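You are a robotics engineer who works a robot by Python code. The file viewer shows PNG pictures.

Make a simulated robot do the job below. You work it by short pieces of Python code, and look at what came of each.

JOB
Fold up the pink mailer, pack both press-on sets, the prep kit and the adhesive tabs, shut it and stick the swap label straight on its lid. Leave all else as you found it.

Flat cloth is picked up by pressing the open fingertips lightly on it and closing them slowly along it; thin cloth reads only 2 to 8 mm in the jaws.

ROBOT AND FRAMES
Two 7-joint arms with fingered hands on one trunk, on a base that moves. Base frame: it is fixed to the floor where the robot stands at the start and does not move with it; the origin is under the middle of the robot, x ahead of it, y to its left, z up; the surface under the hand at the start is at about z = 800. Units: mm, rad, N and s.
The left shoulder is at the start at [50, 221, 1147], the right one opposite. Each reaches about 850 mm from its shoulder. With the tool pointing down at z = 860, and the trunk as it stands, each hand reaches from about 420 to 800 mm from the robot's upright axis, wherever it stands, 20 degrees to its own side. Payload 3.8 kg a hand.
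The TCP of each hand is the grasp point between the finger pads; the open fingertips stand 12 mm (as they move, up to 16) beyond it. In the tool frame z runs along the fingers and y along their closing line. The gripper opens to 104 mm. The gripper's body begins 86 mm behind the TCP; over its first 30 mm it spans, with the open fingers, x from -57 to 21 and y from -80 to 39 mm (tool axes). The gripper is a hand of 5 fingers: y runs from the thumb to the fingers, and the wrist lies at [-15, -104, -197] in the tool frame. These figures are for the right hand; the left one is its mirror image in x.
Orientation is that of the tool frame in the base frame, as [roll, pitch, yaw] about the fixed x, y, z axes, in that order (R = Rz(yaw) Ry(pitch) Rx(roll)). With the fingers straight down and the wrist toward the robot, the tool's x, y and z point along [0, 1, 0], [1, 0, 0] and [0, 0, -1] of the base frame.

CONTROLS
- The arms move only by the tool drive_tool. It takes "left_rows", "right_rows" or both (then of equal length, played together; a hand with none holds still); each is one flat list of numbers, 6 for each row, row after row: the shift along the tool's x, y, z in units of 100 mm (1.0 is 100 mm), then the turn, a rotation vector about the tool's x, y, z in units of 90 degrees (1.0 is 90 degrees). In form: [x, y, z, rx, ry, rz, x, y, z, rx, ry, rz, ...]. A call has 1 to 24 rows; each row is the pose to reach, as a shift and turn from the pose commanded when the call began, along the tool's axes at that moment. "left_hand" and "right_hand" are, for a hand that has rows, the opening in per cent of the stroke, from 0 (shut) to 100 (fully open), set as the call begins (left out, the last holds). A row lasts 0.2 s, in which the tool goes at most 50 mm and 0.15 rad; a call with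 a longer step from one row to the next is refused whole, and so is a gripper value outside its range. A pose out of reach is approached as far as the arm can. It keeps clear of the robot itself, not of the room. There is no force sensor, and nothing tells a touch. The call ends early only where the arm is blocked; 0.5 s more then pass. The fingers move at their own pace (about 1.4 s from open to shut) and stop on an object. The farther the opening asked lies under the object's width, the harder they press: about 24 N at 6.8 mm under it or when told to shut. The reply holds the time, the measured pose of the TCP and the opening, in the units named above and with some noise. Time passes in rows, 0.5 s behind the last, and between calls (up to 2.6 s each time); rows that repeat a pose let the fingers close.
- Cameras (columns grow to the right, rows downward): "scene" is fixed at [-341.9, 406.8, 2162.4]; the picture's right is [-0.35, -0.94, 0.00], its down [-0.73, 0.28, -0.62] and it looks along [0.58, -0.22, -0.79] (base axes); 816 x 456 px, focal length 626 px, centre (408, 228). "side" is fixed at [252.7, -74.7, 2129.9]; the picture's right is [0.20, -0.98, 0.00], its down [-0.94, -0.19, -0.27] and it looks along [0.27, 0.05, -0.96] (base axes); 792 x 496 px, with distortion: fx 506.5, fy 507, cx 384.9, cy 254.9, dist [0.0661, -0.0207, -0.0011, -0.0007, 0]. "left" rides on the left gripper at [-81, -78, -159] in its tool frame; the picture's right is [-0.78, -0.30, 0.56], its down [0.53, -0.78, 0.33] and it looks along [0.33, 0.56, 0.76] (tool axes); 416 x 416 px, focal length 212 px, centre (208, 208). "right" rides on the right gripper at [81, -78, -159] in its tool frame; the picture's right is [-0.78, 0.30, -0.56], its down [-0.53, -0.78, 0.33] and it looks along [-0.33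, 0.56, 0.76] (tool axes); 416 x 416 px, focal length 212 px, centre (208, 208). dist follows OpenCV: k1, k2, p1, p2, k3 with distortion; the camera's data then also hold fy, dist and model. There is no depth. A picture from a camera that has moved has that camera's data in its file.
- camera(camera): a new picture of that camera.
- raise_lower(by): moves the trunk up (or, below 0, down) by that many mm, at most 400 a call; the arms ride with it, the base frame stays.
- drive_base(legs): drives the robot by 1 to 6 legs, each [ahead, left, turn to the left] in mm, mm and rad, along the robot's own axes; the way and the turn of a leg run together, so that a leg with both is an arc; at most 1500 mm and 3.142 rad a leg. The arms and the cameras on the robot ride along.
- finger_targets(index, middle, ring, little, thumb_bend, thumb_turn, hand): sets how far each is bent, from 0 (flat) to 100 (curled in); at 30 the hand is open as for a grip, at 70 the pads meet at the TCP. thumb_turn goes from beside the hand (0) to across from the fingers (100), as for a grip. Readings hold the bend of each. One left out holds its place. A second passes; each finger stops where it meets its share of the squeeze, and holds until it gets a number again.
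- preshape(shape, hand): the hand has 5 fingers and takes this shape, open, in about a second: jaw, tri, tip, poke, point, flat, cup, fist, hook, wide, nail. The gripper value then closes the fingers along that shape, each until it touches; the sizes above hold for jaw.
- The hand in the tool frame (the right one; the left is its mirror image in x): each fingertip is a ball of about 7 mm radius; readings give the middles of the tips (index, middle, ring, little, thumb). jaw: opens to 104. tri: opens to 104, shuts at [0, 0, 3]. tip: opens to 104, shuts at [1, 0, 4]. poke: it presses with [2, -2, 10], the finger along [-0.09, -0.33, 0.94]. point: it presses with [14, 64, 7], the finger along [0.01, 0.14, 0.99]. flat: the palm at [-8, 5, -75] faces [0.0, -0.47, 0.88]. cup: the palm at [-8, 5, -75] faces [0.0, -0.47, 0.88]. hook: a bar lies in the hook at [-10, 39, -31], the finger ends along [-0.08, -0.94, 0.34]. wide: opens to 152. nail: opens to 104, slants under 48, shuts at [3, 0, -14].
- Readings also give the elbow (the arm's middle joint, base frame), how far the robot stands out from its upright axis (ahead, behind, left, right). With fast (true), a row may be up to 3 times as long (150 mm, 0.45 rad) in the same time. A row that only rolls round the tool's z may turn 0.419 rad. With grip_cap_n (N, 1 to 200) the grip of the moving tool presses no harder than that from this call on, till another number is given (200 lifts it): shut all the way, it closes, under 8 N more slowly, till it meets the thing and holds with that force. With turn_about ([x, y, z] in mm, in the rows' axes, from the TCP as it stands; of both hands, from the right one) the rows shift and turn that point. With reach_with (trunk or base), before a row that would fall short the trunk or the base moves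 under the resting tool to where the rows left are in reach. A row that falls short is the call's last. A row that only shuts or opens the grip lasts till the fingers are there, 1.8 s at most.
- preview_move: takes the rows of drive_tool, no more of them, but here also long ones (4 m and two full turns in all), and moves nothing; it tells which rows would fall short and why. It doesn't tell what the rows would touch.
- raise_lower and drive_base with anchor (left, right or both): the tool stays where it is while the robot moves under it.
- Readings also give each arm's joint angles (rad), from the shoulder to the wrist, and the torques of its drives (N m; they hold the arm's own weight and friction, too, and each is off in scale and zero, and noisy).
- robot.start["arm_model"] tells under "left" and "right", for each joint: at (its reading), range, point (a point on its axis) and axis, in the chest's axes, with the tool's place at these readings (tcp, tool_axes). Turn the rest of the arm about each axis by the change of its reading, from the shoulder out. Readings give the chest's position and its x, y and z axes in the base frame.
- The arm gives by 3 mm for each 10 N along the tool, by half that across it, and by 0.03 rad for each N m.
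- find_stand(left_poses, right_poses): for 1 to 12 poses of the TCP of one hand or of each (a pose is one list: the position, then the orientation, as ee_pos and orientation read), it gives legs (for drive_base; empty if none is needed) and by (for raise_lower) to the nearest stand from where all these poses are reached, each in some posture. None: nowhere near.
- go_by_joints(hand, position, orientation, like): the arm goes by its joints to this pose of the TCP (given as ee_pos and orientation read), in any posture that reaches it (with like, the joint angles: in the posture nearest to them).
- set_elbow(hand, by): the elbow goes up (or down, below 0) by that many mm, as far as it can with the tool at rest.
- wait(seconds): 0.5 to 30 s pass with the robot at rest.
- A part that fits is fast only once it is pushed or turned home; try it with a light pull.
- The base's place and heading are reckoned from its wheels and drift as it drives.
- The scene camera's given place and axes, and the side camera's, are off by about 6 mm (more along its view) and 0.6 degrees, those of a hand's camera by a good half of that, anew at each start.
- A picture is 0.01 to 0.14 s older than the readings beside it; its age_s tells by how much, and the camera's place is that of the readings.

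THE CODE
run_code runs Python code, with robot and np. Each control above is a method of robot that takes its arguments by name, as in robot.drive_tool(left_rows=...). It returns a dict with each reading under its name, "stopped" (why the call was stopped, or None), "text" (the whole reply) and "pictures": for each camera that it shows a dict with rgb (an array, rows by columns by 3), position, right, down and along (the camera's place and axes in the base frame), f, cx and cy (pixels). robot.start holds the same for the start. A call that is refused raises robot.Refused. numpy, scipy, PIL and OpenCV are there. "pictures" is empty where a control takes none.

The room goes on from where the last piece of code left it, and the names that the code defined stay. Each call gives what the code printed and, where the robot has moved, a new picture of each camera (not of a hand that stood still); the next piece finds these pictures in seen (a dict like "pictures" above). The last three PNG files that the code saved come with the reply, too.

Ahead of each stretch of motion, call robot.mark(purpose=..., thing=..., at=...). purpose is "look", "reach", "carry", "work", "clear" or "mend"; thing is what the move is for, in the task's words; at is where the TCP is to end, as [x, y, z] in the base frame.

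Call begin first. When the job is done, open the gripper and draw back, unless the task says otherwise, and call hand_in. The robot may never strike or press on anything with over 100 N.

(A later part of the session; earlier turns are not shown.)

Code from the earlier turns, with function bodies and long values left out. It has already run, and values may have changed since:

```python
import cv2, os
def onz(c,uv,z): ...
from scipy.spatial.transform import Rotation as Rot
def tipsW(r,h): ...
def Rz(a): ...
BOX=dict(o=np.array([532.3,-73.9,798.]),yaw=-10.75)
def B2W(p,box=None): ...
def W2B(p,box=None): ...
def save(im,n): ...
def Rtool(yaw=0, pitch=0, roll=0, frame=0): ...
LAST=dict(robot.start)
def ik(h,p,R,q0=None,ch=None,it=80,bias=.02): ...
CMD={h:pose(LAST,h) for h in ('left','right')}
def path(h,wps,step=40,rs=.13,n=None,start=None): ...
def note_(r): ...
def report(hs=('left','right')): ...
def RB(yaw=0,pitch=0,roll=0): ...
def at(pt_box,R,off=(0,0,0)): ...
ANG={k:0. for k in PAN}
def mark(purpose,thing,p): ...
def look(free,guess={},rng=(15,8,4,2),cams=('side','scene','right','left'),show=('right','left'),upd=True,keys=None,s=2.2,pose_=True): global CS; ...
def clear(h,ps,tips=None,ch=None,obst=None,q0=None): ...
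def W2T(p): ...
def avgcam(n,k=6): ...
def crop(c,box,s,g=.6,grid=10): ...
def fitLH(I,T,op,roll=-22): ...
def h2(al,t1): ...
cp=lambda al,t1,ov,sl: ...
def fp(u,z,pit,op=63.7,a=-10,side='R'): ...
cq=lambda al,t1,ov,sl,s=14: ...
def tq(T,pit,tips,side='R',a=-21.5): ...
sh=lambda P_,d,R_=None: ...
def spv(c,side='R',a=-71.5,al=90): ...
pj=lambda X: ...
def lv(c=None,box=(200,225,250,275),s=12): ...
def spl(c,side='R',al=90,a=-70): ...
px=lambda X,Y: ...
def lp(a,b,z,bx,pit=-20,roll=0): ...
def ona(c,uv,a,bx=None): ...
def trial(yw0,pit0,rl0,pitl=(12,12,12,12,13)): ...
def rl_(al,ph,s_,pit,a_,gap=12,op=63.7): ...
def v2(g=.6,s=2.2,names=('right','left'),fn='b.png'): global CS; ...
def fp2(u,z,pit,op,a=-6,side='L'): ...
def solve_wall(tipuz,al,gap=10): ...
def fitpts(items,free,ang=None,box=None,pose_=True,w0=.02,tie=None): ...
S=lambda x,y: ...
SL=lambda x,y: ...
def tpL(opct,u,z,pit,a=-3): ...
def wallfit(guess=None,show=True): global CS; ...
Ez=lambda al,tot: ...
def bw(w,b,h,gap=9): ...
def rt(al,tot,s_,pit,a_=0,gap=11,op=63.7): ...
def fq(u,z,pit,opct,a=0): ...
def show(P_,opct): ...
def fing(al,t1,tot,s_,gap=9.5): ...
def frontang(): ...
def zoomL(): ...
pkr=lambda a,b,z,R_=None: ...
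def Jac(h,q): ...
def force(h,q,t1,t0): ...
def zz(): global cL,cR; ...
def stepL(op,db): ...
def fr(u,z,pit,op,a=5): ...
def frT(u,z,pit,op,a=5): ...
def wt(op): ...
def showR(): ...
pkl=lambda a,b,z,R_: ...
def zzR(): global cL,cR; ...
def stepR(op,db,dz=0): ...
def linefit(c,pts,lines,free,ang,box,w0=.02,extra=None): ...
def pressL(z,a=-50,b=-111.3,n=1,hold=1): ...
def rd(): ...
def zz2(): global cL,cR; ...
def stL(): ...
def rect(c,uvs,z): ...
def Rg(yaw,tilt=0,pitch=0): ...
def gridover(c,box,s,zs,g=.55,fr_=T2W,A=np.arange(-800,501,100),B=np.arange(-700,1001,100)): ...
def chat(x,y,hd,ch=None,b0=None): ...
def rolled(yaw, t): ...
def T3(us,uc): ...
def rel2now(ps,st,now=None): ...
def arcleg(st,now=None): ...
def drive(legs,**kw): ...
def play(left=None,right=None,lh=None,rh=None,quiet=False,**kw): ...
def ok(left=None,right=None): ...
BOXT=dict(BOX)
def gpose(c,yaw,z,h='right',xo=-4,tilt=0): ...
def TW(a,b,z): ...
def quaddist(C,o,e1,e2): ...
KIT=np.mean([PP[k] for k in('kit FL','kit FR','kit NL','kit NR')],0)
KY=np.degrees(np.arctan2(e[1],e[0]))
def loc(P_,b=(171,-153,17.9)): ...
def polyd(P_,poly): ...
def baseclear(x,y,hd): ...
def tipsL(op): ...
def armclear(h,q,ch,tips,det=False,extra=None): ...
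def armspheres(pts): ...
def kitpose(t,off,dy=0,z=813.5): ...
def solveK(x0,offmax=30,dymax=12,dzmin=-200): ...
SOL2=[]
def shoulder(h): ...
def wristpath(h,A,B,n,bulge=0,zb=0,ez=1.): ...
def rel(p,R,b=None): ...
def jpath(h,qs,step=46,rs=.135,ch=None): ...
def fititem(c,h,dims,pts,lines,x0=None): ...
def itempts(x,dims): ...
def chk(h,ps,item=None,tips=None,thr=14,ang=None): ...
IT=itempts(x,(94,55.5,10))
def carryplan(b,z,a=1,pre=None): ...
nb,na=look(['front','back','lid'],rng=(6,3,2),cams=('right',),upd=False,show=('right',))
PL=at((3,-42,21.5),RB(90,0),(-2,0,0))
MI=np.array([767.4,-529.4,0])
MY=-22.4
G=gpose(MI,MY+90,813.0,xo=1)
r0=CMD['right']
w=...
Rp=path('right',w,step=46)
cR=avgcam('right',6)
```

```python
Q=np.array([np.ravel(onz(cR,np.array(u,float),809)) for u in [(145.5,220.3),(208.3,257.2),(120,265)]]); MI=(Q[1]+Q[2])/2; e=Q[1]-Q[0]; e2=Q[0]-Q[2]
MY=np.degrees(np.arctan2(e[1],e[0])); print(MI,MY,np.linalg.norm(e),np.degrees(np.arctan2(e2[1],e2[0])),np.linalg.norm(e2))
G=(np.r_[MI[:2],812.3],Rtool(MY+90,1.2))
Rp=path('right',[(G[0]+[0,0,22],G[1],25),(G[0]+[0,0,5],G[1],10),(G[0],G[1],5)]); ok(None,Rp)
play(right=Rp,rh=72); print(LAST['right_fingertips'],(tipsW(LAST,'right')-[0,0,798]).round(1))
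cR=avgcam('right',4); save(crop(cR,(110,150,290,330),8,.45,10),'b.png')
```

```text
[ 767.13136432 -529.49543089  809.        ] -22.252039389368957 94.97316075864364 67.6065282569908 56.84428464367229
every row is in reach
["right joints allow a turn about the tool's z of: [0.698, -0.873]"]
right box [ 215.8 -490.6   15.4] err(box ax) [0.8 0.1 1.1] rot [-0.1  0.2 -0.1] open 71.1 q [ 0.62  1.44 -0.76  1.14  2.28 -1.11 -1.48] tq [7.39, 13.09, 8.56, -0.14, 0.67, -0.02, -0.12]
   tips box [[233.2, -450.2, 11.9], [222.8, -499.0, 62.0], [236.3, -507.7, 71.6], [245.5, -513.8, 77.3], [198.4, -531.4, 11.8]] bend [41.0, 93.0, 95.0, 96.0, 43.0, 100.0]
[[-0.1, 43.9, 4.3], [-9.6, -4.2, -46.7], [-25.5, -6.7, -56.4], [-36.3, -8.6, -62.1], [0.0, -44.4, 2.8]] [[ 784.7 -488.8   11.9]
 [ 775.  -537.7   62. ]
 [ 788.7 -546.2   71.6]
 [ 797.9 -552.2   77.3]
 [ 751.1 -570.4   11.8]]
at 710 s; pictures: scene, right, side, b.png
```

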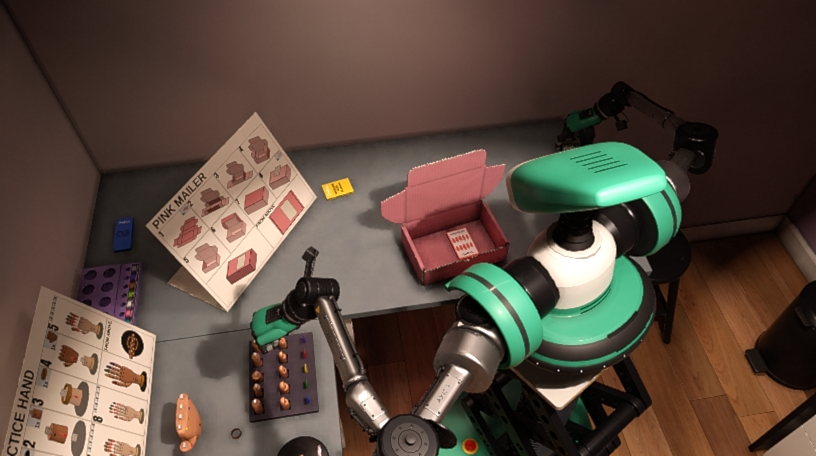

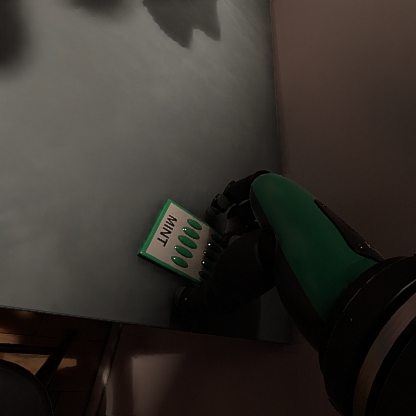

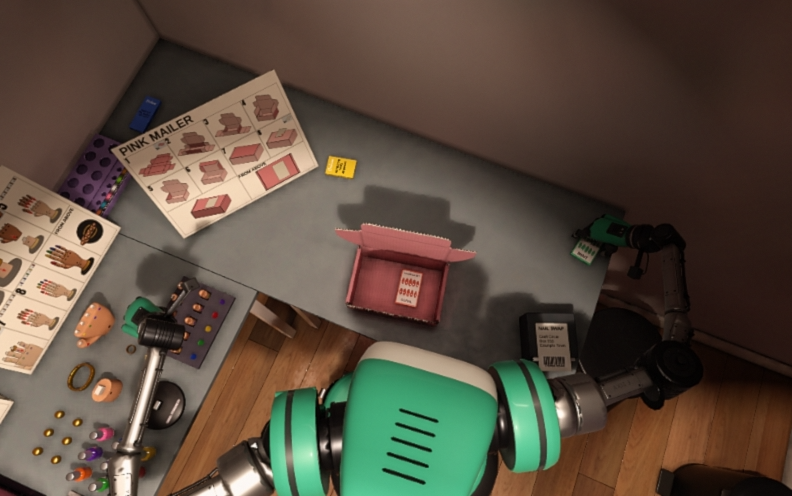

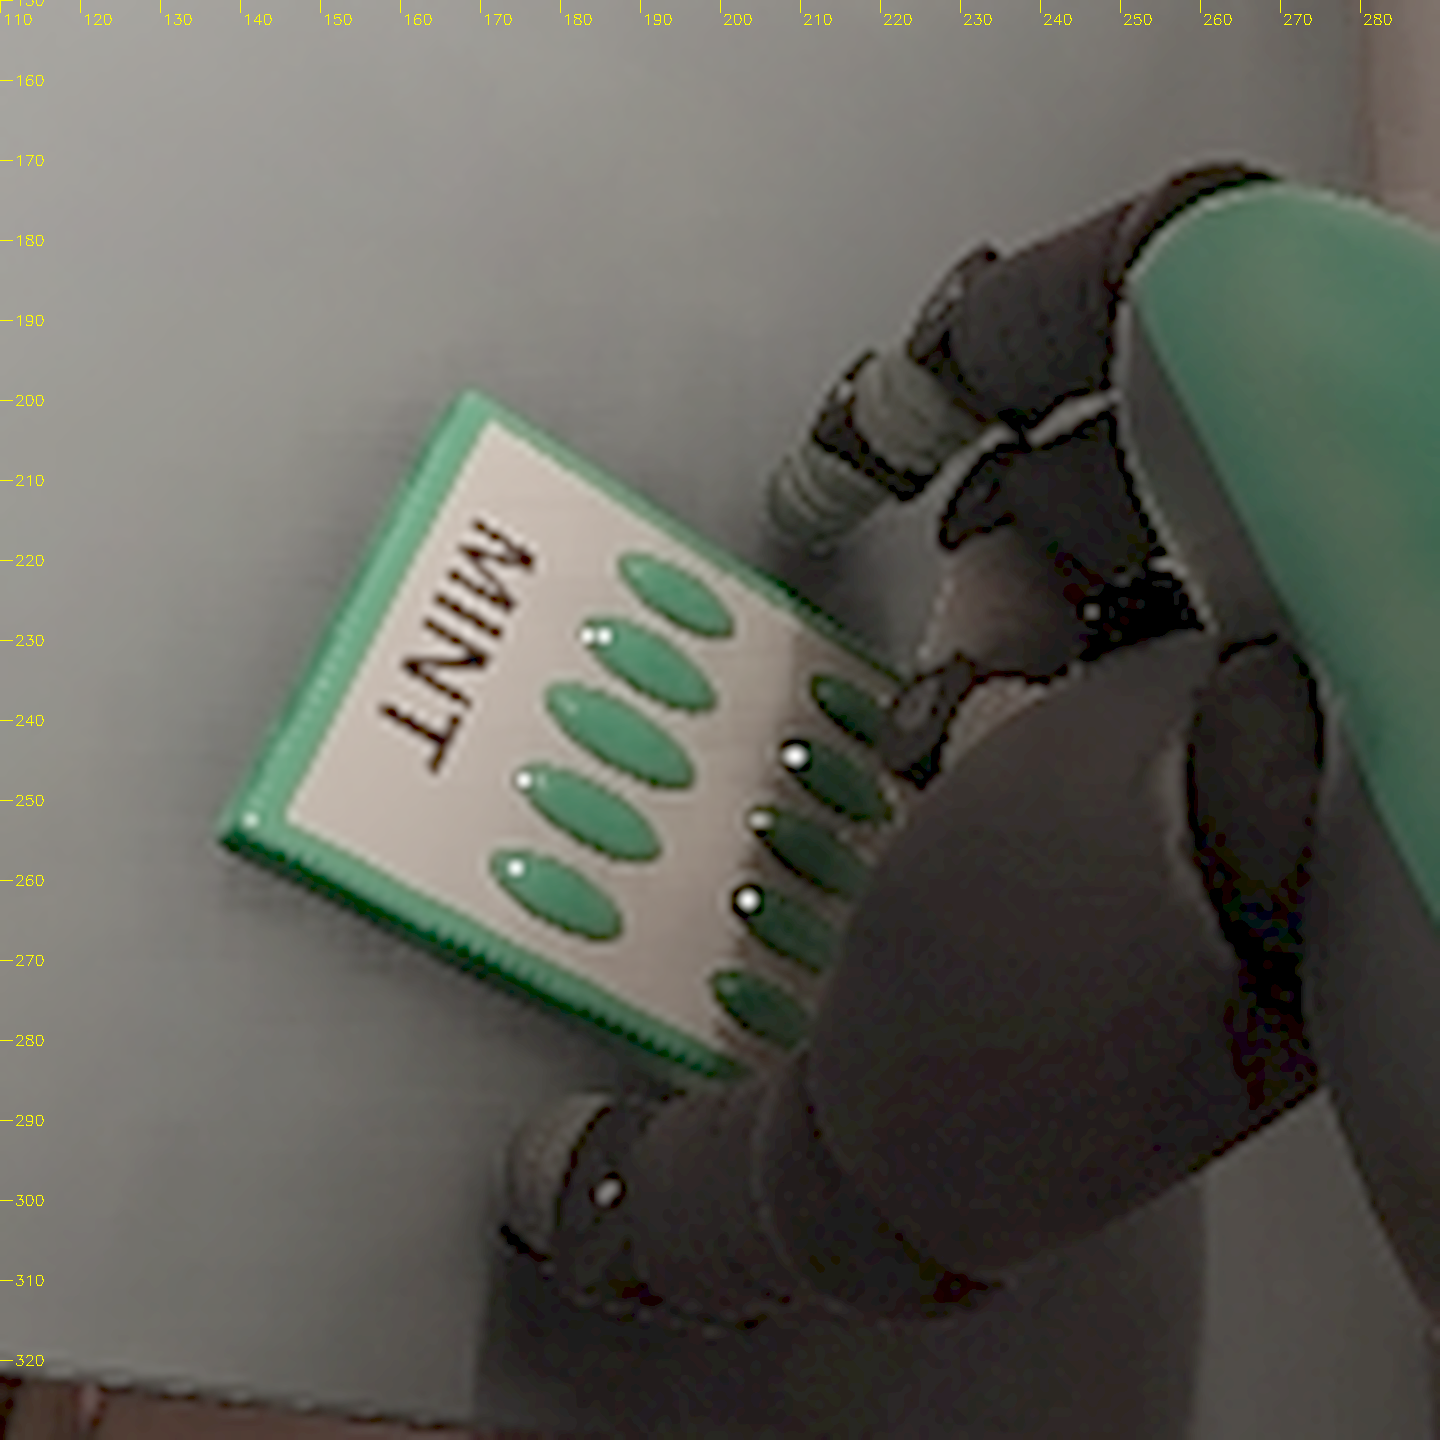

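```python
P=(G[0]+[0,0,-2.3],G[1])
play(right=[P]*2,quiet=True); print((tipsW(LAST,'right')-[0,0,798]).round(1)[[0,4]])
play(right=[P]*4,rh=0,grip_cap_n=8); print(LAST['right_fingertips'])
mark('carry','mint press-on set',B2W(np.array([3,-35,28.])))
play(right=[(G[0]+[0,0,z],G[1]) for z in (4,14,30)]); print(LAST['right_fingertips'])
cR=avgcam('right',4); save(crop(cR,(110,150,290,330),8,.45,10),'b.png')
```

```text
["right joints allow a turn about the tool's z of: [0.698, -0.873]"]
[[ 785.  -488.7   10.2]
 [ 750.8 -572.6   10.7]]
["right joints allow a turn about the tool's z of: [0.698, -0.873]"]
right box [ 215.3 -490.8   14.6] err(box ax) [ 0.3 -0.1  2.6] rot [-0.2 -0.  -0.1] open 51.7 q [ 0.62  1.44 -0.76  1.13  2.28 -1.11 -1.48] tq [6.25, 11.63, 7.46, 0.43, 0.8, 0.1, -0.1]
   tips box [[226.8, -465.0, 11.1], [221.7, -497.6, 69.0], [235.0, -508.3, 76.6], [245.5, -513.1, 82.8], [199.9, -526.4, 10.1]] bend [52.0, 98.0, 100.0, 100.0, 48.0, 100.0]
[[-0.4, 28.2, 4.0], [-8.7, -2.8, -54.4], [-25.1, -7.3, -62.1], [-36.7, -7.4, -68.3], [0.1, -38.9, 3.8]]
["right joints allow a turn about the tool's z of: [0.873, -1.047]"]
right box [ 215.3 -489.3   45.6] err(box ax) [0.3 1.4 1.3] rot [ 0.2 -0.  -0. ] open 50.8 q [ 0.63  1.49 -0.73  1.19  2.28 -1.14 -1.43] tq [7.49, 13.36, 8.7, 0.09, 0.75, 0.03, -0.03]
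   tips box [[227.1, -461.4, 42.7], [223.0, -496.5, 104.4], [236.2, -504.4, 111.2], [246.7, -510.0, 115.6], [200.5, -523.8, 41.2]] bend [52.0, 100.0, 100.0, 100.0, 49.0, 100.0]
[[0.1, 30.2, 3.6], [-9.8, -2.2, -58.9], [-25.1, -4.1, -65.7], [-36.9, -5.1, -70.2], [0.1, -37.7, 3.5]]
at 713 s; pictures: scene, right, side, b.png
```

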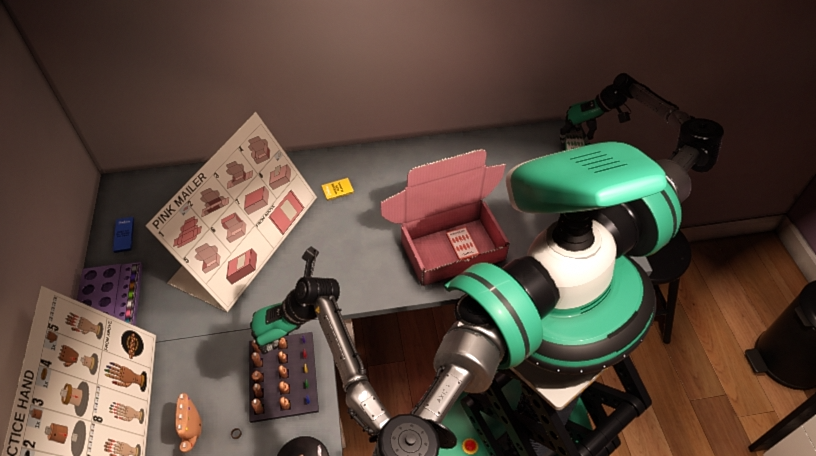

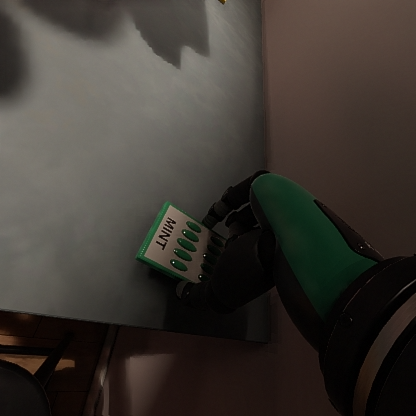

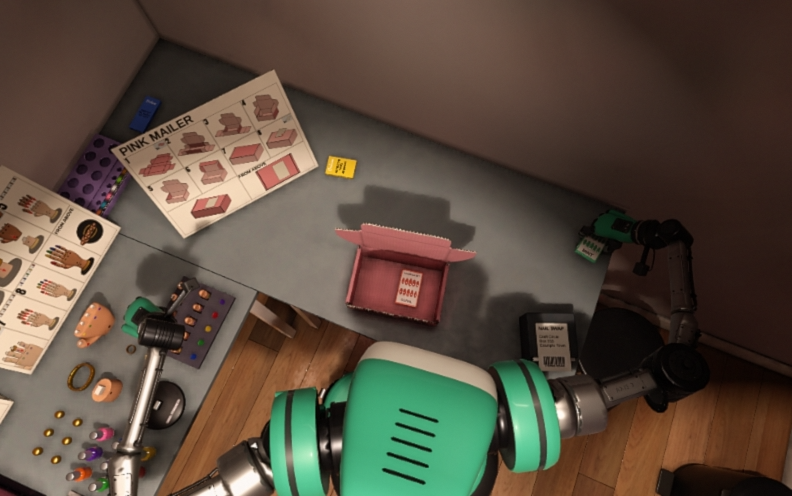

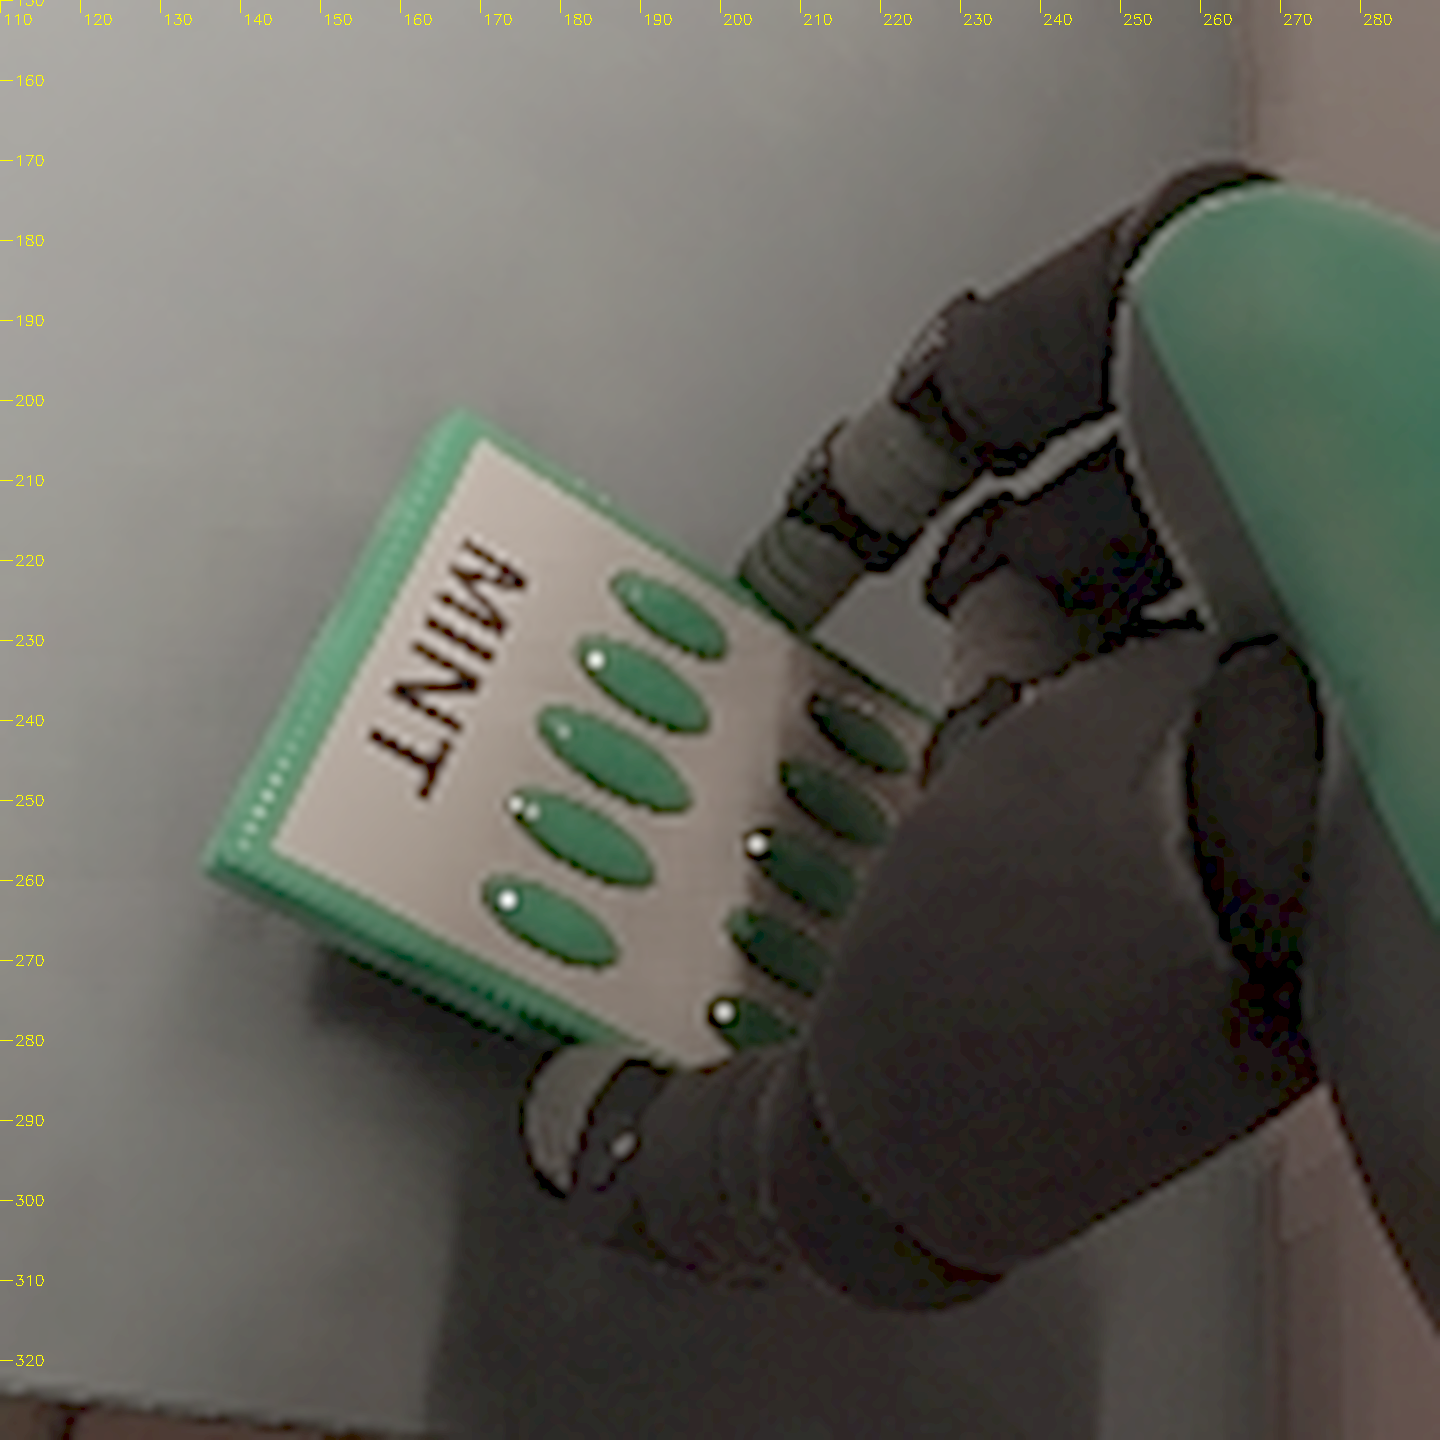

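```python
def blob(c,box,f,z):
    x0,y0,x1,y1=box; m=f(c['rgb'][y0:y1,x0:x1].astype(float)); n,lab,st,ce=cv2.connectedComponentsWithStats(m.astype(np.uint8)); k=1+st[1:,4].argmax()
    yy,xx=np.nonzero(lab==k); Q=np.array([np.ravel(onz(c,np.array([x+x0+.5,y+y0+.5]),z)) for x,y in zip(xx,yy)]); r=cv2.minAreaRect(Q[:,:2].astype(np.float32)); return np.r_[r[0],z],r[1],r[2]
cs=avgcam('side',4); c_,sz,an=blob(cs,(390,262,430,312),lambda I:I[...,1]>110,811); print(W2B(c_,BOXT).round(1),sz,an)
cb=W2B(c_,BOXT)
PL=at((cb[0],cb[1],29),RB(90,1.2),(0,-4,0))
w=[(np.array([735,-490,900.]),Rtool(78,1.2)),(np.array([630,-360,928.]),Rtool(104,1.2)),(np.array([546,-275,925.]),Rtool(112,1.2)),(np.array([536,-170,922.]),Rtool(102,1.2)),(np.r_[PL[0][:2]+[-6,0],905],RB(91,1.2))]
IT=itempts(np.array([0,-4,9,0,0,0.]),(95,57,11))
Rp=path('right',w,step=40); chk('right',Rp,IT); o=clear('right',Rp); ok(None,Rp)
play(right=Rp); print(LAST['right_elbow'],LAST['right_fingertips'])
```

```text
[  8.2 -32.1  13. ] (53.585384368896484, 89.31583404541016) 88.78035736083984
13 [ -3. -65. 113.] {'lid': (13.9, 11), 'tuck': (13.1, 11)} {}
14 [  2. -28. 107.] {'lid': (11.1, 11), 'tuck': (11.1, 11)} {}
right n 15 ikerr 0.0 q [ 0.84  0.84 -0.81  2.25  1.26 -1.26 -0.16] elbow [ 500. -484. 1000.] min elbow z 1000 {}
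every row is in reach
["right joints allow a turn about the tool's z of: [1.396, -3.142]"]
right box [  2.9 -25.1 103.8] err(box ax) [ 0.7  2.9 -3.2] rot [-0.  -0.1 -0.1] open 50.7 q [ 0.87  0.86 -0.86  2.24  1.26 -1.23 -0.14] tq [9.23, 2.72, 8.03, 3.18, 0.07, 0.7, -0.1]
   tips box [[2.3, 5.2, 100.8], [12.6, -28.3, 162.7], [27.9, -30.1, 169.5], [39.8, -31.0, 174.0], [3.9, -63.6, 100.4]] bend [52.0, 100.0, 100.0, 100.0, 49.0, 100.0]
[503.5, -485.3, 1005.3] [[0.1, 30.2, 3.6], [-9.8, -2.2, -58.9], [-25.1, -4.1, -65.7], [-36.9, -5.1, -70.2], [-0.4, -38.6, 2.6]]
at 717 s; pictures: scene, right, side
```

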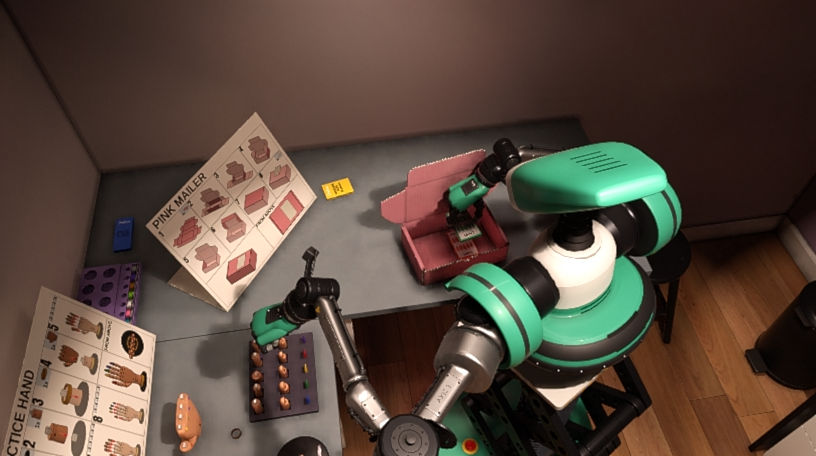

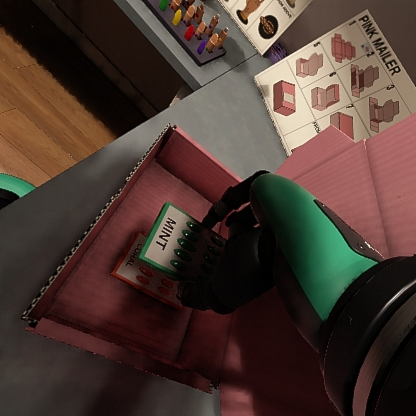

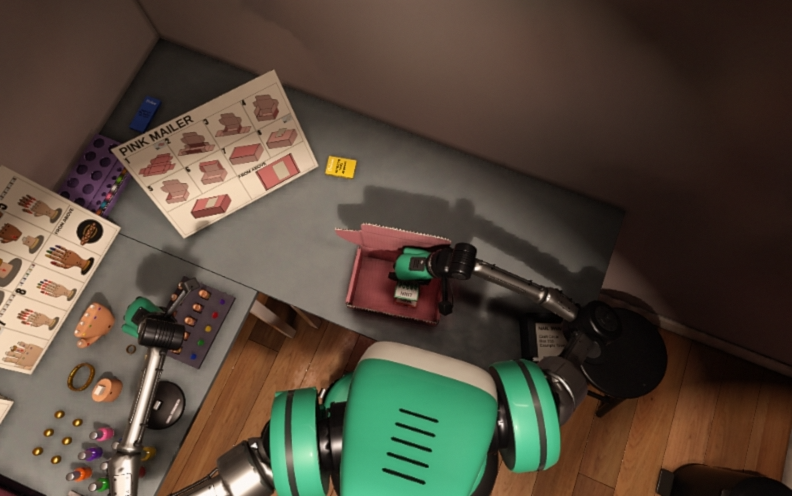

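```python
PL=at((6,-33,29),RB(90,1.2),(0,-4,0))
Rp=path('right',[(PL[0]+[-1,0,25],PL[1],30),(PL[0]+[0,0,7],PL[1],12),(PL[0],PL[1],7)]); o=clear('right',Rp); ok(None,Rp)
play(right=Rp); print(LAST['right_elbow'],LAST['right_fingertips'])
mark('clear','mint press-on set',PL[0]+[0,0,90])
play(right=[PL,PL],rh=74,quiet=True)
Rp=path('right',[(PL[0]+[-2,0,25],PL[1],20),(PL[0]+[-12,-5,90],RB(90,1.2))],step=40); play(right=Rp)
```

```text
right n 5 ikerr 0.0 q [ 0.74  0.87 -0.94  2.17  1.14 -1.07 -0.23] elbow [ 482. -495.  987.] min elbow z 987 {('table', 'hand'): (18, 4, 38)}
every row is in reach
["right joints allow a turn about the tool's z of: [1.745, -3.142]"]
right box [  7.1 -28.5  28. ] err(box ax) [ 1.1  0.5 -1.1] rot [ 0.2 -0.3 -0.2] open 50.7 q [ 0.74  0.87 -0.93  2.17  1.13 -1.07 -0.23] tq [7.65, 3.67, 6.63, 3.6, 0.01, 0.48, -0.13]
   tips box [[7.2, 1.8, 25.1], [16.6, -32.1, 86.9], [31.9, -34.3, 93.7], [43.7, -35.4, 98.2], [7.4, -67.1, 24.5]] bend [52.0, 100.0, 100.0, 100.0, 49.0, 100.0]
[481.9, -492.5, 985.0] [[0.1, 30.2, 3.6], [-9.8, -2.2, -58.9], [-25.1, -4.1, -65.7], [-36.9, -5.1, -70.2], [-0.4, -38.6, 2.6]]
["right joints allow a turn about the tool's z of: [1.745, -3.142]"]
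["right joints allow a turn about the tool's z of: [1.396, -3.316]"]
right box [ -6.1 -33.6 119.1] err(box ax) [-0.1  0.2  0. ] rot [-0.  -0.3 -0.2] open 78.6 q [ 0.89  0.9  -0.84  2.3   1.28 -1.24 -0.09] tq [9.24, 1.85, 7.45, 2.65, 0.21, 0.62, -0.03]
   tips box [[-6.1, 12.0, 116.3], [2.3, -39.0, 166.2], [19.2, -41.6, 174.6], [29.9, -43.6, 180.6], [-5.7, -79.5, 115.5]] bend [40.0, 93.0, 95.0, 96.0, 41.0, 99.0]
at 721 s; pictures: scene, right, side
```

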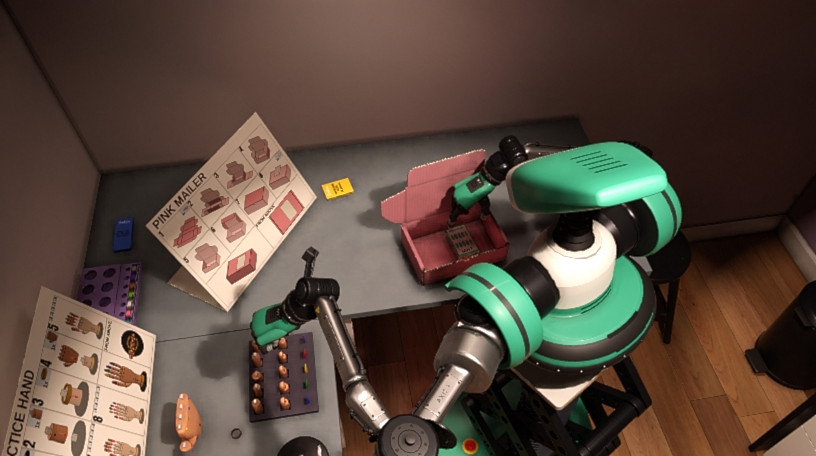

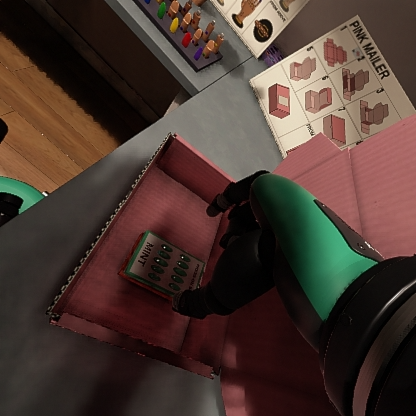

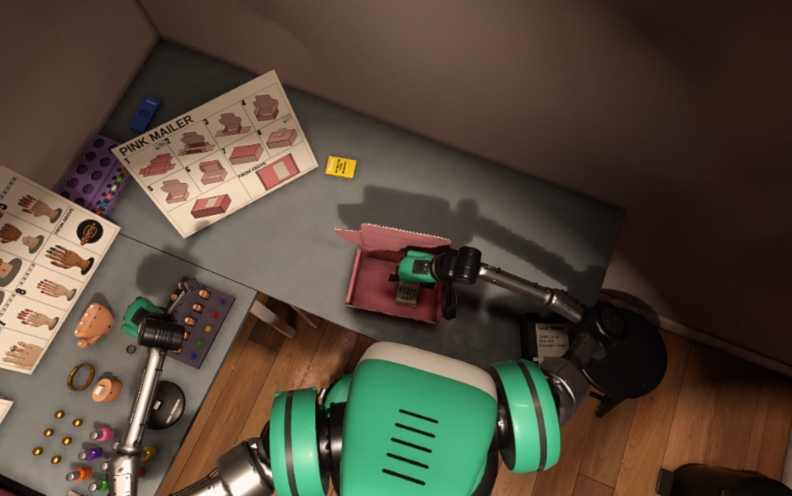

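```python
def tipsL(op):
    L=op/2+7.5; return np.array([[0,L,4],[9.6,-4,-47],[25.5,-6.7,-56],[36,-8.6,-62],[0,-L,3]])
SOL3={}
x0=SOL2[1].copy()
for offm,dym,dzm in ((10,6,-200),(10,6,-120),(10,6,0),(5,0,-200),(20,8,-120),(10,12,-120)):
    x=x0.copy(); x[14]=dzm/100; x[13]=-dym/50; print(offm,dym,dzm); SOL3[offm,dym,dzm]=solveK(x,offmax=offm,dymax=dym+1e-3,dzmin=dzm)
```

```text
10 6 -200
m 34 e 0.0 base [136. 201. -11.] T [-440.  196.] tilt,off,dy,dz [  39.    0.   -6. -200.] q [ 1.49  1.07 -1.08  0.75  0.83 -0.89  1.52] 
   sh [-390.  418.  150.] el [-228.  662.  128.] wr [ 67. 805. 159.] [34. 34.] {'card': (34, 56), 'wallL': (35, 8), 'display': (47, 63), 'palm': (43, 46), 'tray': (19, 9)}
10 6 -120
m 32 e 0.0 base [138. 203. -11.] T [-439.  198.] tilt,off,dy,dz [  41.    0.   -6. -120.] q [ 1.31  1.07 -1.08  0.75  0.81 -0.72  1.65] 
   sh [-389.  420.  230.] el [-233.  664.  179.] wr [ 63. 805. 156.] [32. 32.] {'card': (32, 56), 'wallL': (35, 8), 'palm': (69, 46), 'tray': (17, 9)}
10 6 0
m -18 e 0.0 base [174. 218. -18.] T [-407.  220.] tilt,off,dy,dz [14.  0. -6.  0.] q [ 1.49  1.05 -1.88  0.55  1.29 -0.81  1.54] 
   sh [-328.  434.  350.] el [-134.  649.  305.] wr [140. 800. 203.] [-18. -18.] {'card': (-18, 55), 'wallL': (36, 8), 'tray': (47, 45)}
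5 0 -200
m 30 e 0.0 base [140. 205. -11.] T [-437.  200.] tilt,off,dy,dz [  41.    0.   -0. -200.] q [ 1.4   1.09 -0.98  0.85  0.68 -0.96  1.71] 
   sh [-387.  422.  150.] el [-231.  669.  118.] wr [ 73. 791. 154.] [30. 30.] {'card': (30, 56), 'wallL': (39, 18), 'display': (44, 63), 'palm': (36, 46), 'tray': (15, 37)}
20 8 -120
m 33 e 0.0 base [137. 202. -11.] T [-440.  197.] tilt,off,dy,dz [  40.    0.   -8. -120.] q [ 1.33  1.06 -1.1   0.71  0.88 -0.7   1.56] 
   sh [-390.  419.  230.] el [-231.  661.  181.] wr [ 62. 810. 157.] [33. 33.] {'card': (33, 56), 'wallL': (32, 8), 'tray': (18, 9)}
10 12 -120
m 35 e 0.0 base [135. 200. -11.] T [-441.  195.] tilt,off,dy,dz [  39.    0.  -12. -120.] q [ 1.37  1.04 -1.13  0.63  1.01 -0.66  1.37] 
   sh [-391.  417.  230.] el [-225.  654.  184.] wr [ 58. 821. 159.] [35. 35.] {'card': (35, 56), 'wallL': (27, 8), 'tray': (20, 9)}
at 721 s; pictures: none, as the robot has not moved
```

```python
xs=SOL3[10,6,-120]; STK=(138,203,-11.); DZ=-120
chK=chat(*STK); chK=(chK[0]+[0,0,DZ],chK[1]); qK=xs[3:10]; GK=kitpose(41,0,-6)
KITPTS=lambda G_:(np.array([np.r_[KIT[:2],804]+Rz(KY)@np.array([a*55,b*23,0]) for a in(-1,-.5,0,.5,1) for b in(-1,1)])-G_[0])@G_[1]
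KP=KITPTS(GK)
def wp(G_,da,db,dz,dyaw=0,dtilt=0): return (G_[0]+Rz(-10.75)@np.array([da,db,dz]),Rz(dyaw)@G_[1]@Rot.from_euler('y',-dtilt,degrees=True).as_matrix())
def evalpath(ps,q0,ch,extra=None,show=True,tips=None):
    q=np.array(q0); m=1e9
    for p in ps:
        q,e,er,pts=ik('left',*p,q0=q,ch=ch,it=10,bias=0); d=armclear('left',q,ch,tipsL(70) if tips is None else tips,True,extra)
        if show: print(W2T(p[0]).round(0),round(e),q.round(2),'el',W2T(pts[3]).round(0),{k:v for k,v in d.items() if v[0]<55})
        m=min([m]+[v[0] for v in d.values()])
    return q,m
W_=[wp(GK,0,0,25),wp(GK,-25,0,65),wp(GK,-110,-25,85),wp(GK,-220,-85,95),wp(GK,-310,-170,110,-15)]
ps=path('left',W_,step=40,start=GK); q,m=evalpath(ps,qK,chK,KP)
```

```text
[203. 900.  51.] 0 [ 1.34  1.14 -1.07  0.86  0.82 -0.79  1.65] el [-246.  674.  191.] {'card': (31, 58), 'wallL': (35, 8), 'tray': (38, 45)}
[182. 900.  81.] 0 [ 1.34  1.25 -1.05  1.01  0.84 -0.87  1.67] el [-273.  689.  202.] {'card': (35, 60), 'wallL': (35, 8), 'tray': (44, 69)}
[147. 889.  89.] 0 [ 1.27  1.42 -1.06  1.25  0.87 -0.9   1.78] el [-317.  705.  214.] {'card': (17, 66), 'wallL': (46, 8), 'tray': (47, 68)}
[112. 879.  98.] 0 [ 1.23  1.57 -1.07  1.44  0.9  -0.9   1.86] el [-357.  712.  231.] {'card': (16, 66)}
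[ 78. 864. 102.] 0 [ 1.2   1.72 -1.09  1.62  0.91 -0.9   1.95] el [-394.  713.  250.] {'card': (26, 16)}
[ 45. 846. 105.] 0 [ 1.19  1.85 -1.13  1.78  0.91 -0.89  2.04] el [-428.  709.  269.] {'card': (11, 16)}
[ 12. 828. 108.] 0 [ 1.2   1.98 -1.16  1.93  0.91 -0.87  2.1 ] el [-461.  699.  285.] {'card': (30, 16), 'pcard': (40, 9)}
[-19. 807. 112.] 0 [ 1.22  2.11 -1.2   2.07  0.93 -0.84  2.12] el [-493.  686.  300.] {'pcard': (19, 8)}
[-46. 782. 116.] 0 [ 1.24  2.24 -1.23  2.19  0.98 -0.75  2.06] el [-525.  667.  312.] {'card': (54, 38), 'pcard': (20, 8)}
[-73. 756. 121.] 0 [ 1.26  2.38 -1.25  2.29  1.06 -0.66  1.96] el [-555.  643.  323.] {'card': (45, 38), 'pcard': (39, 8)}
[-100.  730.  126.] 0 [ 1.26  2.52 -1.27  2.39  1.18 -0.55  1.82] el [-583.  614.  335.] {'card': (16, 76)}
at 721 s; pictures: none, as the robot has not moved
```

```python
W_=[wp(GK,0,0,25),wp(GK,-30,5,90),wp(GK,-65,10,190),wp(GK,-110,-10,280),wp(GK,-170,-130,315,-12),wp(GK,-190,-330,300,-30),wp(GK,-200,-560,220,-55)]
ps=path('left',W_,step=45,start=GK); q,m=evalpath(ps,qK,chK,KP)
```

```text
[202. 902.  58.] 0 [ 1.35  1.15 -1.07  0.86  0.83 -0.81  1.64] el [-248.  675.  193.] {'card': (32, 58), 'wallL': (33, 8), 'tray': (41, 69)}
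[183. 905.  98.] 0 [ 1.38  1.24 -1.04  0.98  0.85 -0.89  1.62] el [-268.  687.  206.] {'card': (33, 60), 'wallL': (30, 8)}
[168. 907. 140.] 0 [ 1.44  1.29 -1.02  1.04  0.87 -0.98  1.57] el [-280.  693.  217.] {'card': (27, 66), 'wallL': (28, 8)}
[153. 909. 182.] 0 [ 1.51  1.31 -0.99  1.07  0.88 -1.07  1.51] el [-287.  696.  227.] {'card': (44, 66), 'wallL': (26, 8)}
[136. 907. 223.] 0 [ 1.58  1.34 -0.96  1.11  0.88 -1.17  1.46] el [-293.  698.  235.] {'wallL': (28, 8)}
[117. 898. 262.] 0 [ 1.65  1.36 -0.93  1.17  0.87 -1.27  1.44] el [-301.  700.  243.] {'wallL': (37, 8)}
[ 97. 885. 297.] 0 [ 1.71  1.37 -0.89  1.22  0.87 -1.38  1.41] el [-307.  702.  249.] {'wallL': (49, 8)}
[ 78. 847. 308.] 0 [ 1.69  1.47 -0.88  1.41  0.96 -1.43  1.44] el [-333.  708.  248.] {}
[ 59. 808. 319.] 0 [ 1.69  1.54 -0.86  1.56  1.04 -1.47  1.46] el [-354.  711.  249.] {}
[ 40. 770. 330.] 0 [ 1.71  1.59 -0.84  1.69  1.12 -1.52  1.48] el [-370.  713.  250.] {'card': (49, 70)}
[ 35. 726. 327.] 0 [ 1.71  1.62 -0.84  1.81  1.18 -1.53  1.53] el [-378.  713.  250.] {'card': (45, 76)}
[ 31. 682. 324.] 0 [ 1.71  1.63 -0.84  1.92  1.23 -1.53  1.58] el [-381.  713.  250.] {'card': (42, 75)}
[ 26. 637. 321.] 0 [ 1.72  1.62 -0.84  2.01  1.27 -1.55  1.63] el [-379.  713.  250.] {'card': (51, 18)}
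[ 22. 593. 317.] 0 [ 1.73  1.6  -0.83  2.1   1.3  -1.56  1.68] el [-372.  713.  250.] {}
[ 19. 550. 308.] 0 [ 1.73  1.57 -0.83  2.17  1.33 -1.55  1.73] el [-363.  712.  251.] {}
[ 17. 508. 294.] 0 [ 1.71  1.54 -0.84  2.25  1.34 -1.52  1.78] el [-354.  711.  250.] {}
[ 15. 466. 279.] 0 [ 1.7   1.49 -0.86  2.31  1.33 -1.5   1.83] el [-339.  709.  249.] {}
[ 13. 424. 265.] 0 [ 1.69  1.42 -0.88  2.36  1.31 -1.48  1.87] el [-318.  705.  247.] {}
[ 12. 382. 250.] 0 [ 1.67  1.33 -0.91  2.4   1.26 -1.47  1.92] el [-293.  698.  245.] {}
[ 10. 340. 236.] 0 [ 1.65  1.22 -0.94  2.42  1.21 -1.47  1.96] el [-264.  686.  241.] {}
at 721 s; pictures: none, as the robot has not moved
```

```python
E=wp(GK,-170,-130,340,-12); Enow=rel2now((E[0]+[0,0,120],E[1]),STK); print(Enow[0])
parkR=rel((340,-440,1060),Rtool(25,15)); r0=CMD['right']
Rp=path('right',[(np.array([532,-170,930.]),Rtool(100,0)),(np.array([560,-290,975.]),Rtool(95,0)),(np.array([620,-390,1030.]),Rtool(68,6)),parkR],step=46)
Lp=path('left',[Enow],step=46,n=len(Rp))
chk('right',Rp); o=clear('right',Rp); o=clear('left',Lp); ok(Lp,Rp)
mark('reach','prep kit',GK)
note_(robot.preshape(shape='tip',hand='left'))
play(left=Lp,right=Rp,lh=66)
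print(arcleg((142,206.5,-10.9)))
```

```text
[ 443.59169171  546.68192222 1273.5       ]
right n 13 ikerr 0.0 q [ 1.08  2.42 -1.07  2.15  2.76 -0.72 -1.05] elbow [ 213. -590. 1279.] min elbow z 1040 {}
left n 13 ikerr 0.0 q [ 1.67  1.49 -0.7   1.63  1.06 -1.62  1.44] elbow [  97.  368. 1170.] min elbow z 1169 {}
every row is in reach
["left joints allow a turn about the tool's z of: [2.443, -0.524]", "right joints allow a turn about the tool's z of: [0.524, -1.745]"]
left box [-95.  591.7 474.9] err(box ax) [-1.6  1.7 -0.6] rot [-0.  -0.1 -0. ] open 68.6 q [ 1.65  1.49 -0.68  1.62  1.06 -1.61  1.43] tq [6.16, 2.1, 4.33, 2.26, -0.51, 0.76, 0.27]
   tips box [[-94.5, 632.3, 472.0], [-133.1, 586.2, 504.2], [-150.1, 582.0, 500.3], [-162.2, 580.4, 497.7], [-91.7, 549.8, 473.2]] bend [43.0, 93.0, 95.0, 96.0, 43.0, 100.0]
right box [  88.  -415.6  260.6] err(box ax) [ 1.8  1.7 -1.4] rot [ 0.  -0.1 -0.1] open 78.6 q [ 1.36  2.32 -1.17  2.15  2.44 -0.82 -0.79] tq [-0.44, 4.54, 8.81, -1.73, 0.58, 0.53, -0.12]
   tips box [[121.0, -385.0, 268.9], [81.8, -433.2, 304.9], [90.1, -448.6, 312.5], [94.8, -458.8, 317.8], [56.4, -445.6, 246.0]] bend [40.0, 93.0, 95.0, 96.0, 41.0, 99.0]
[-9.061542421937354, 360.9611532212623, -0.5142408884673819]
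at 725 s; pictures: scene, right, left, side
```

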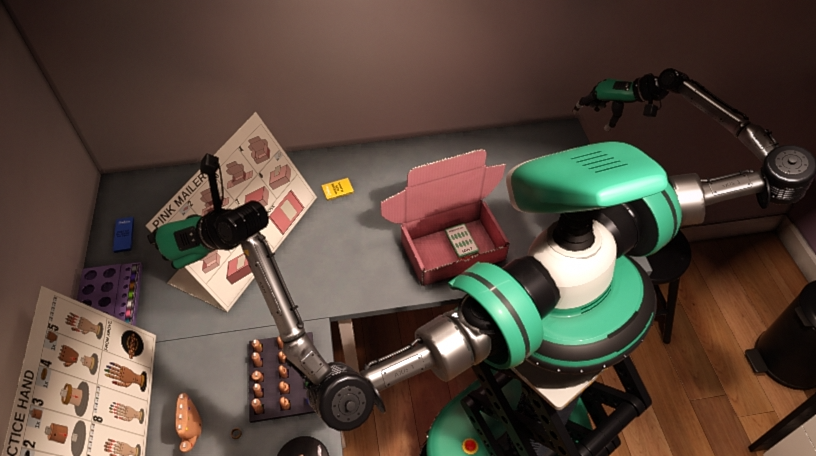

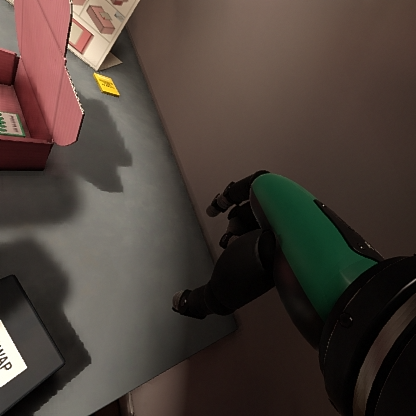

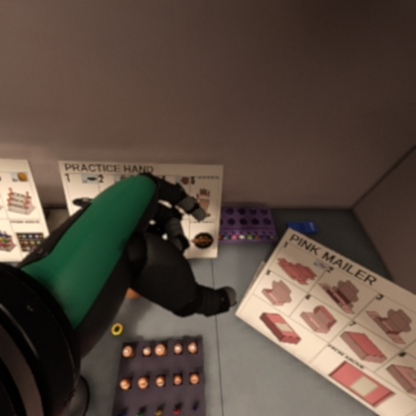

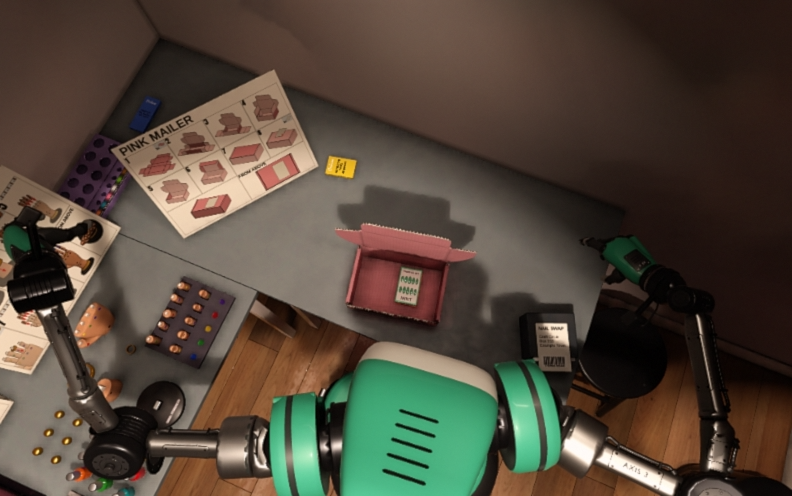

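```python
leg=arcleg((140,203,-10.8)); b=np.array(LAST['robot x, y, heading'])
for t in np.linspace(0,1,6):
    th=leg[2]*t; v=Rz(np.degrees(b[2]+th/2))@np.array([leg[0],leg[1],0])*t*np.sinc(th/2/np.pi); print(np.round(baseclear(b[0]+v[0]-3.7,b[1]+v[1]-3.6,np.degrees(b[2]+th))))
r=drive([leg]); report()
cL=avgcam('left',6); cR=avgcam('right',4); save(crop(cL,(0,0,416,416),4,.6,20),'b.png')
```

```text
[ 41. -13.]
[104.  26.]
[160.  62.]
[115.  92.]
[72. 91.]
[34. 35.]
stopped None base [134.2, 196.7, -0.178] -10.2 [143.5, 198.1, 1153.9] [504.0, 371.0, 631.0, 582.0]
left box [172.5 713.4 475.3] err(box ax) [0. 0. 0.] rot [0. 0. 0.] open 68.6 q [ 1.65  1.5  -0.68  1.62  1.06 -1.61  1.43] tq [6.62, 1.97, 4.17, 2.13, -0.57, 0.62, 0.28]
   tips box [[192.9, 748.6, 472.4], [136.6, 727.3, 504.5], [119.7, 732.0, 500.7], [108.4, 736.5, 498.1], [154.9, 675.3, 473.5]] bend [43.0, 93.0, 95.0, 96.0, 43.0, 100.0]
right box [-161.  -255.9  260.2] err(box ax) [0. 0. 0.] rot [0. 0. 0.] open 78.6 q [ 1.36  2.32 -1.17  2.15  2.44 -0.82 -0.8 ] tq [-0.25, 3.77, 8.49, -1.84, 0.66, 0.51, -0.1]
   tips box [[-117.3, -245.3, 268.5], [-175.1, -268.2, 304.6], [-175.4, -285.7, 312.1], [-176.2, -296.9, 317.4], [-203.3, -266.7, 245.7]] bend [40.0, 93.0, 95.0, 96.0, 41.0, 99.0]
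at 728 s; pictures: scene, right, left, side, b.png
```

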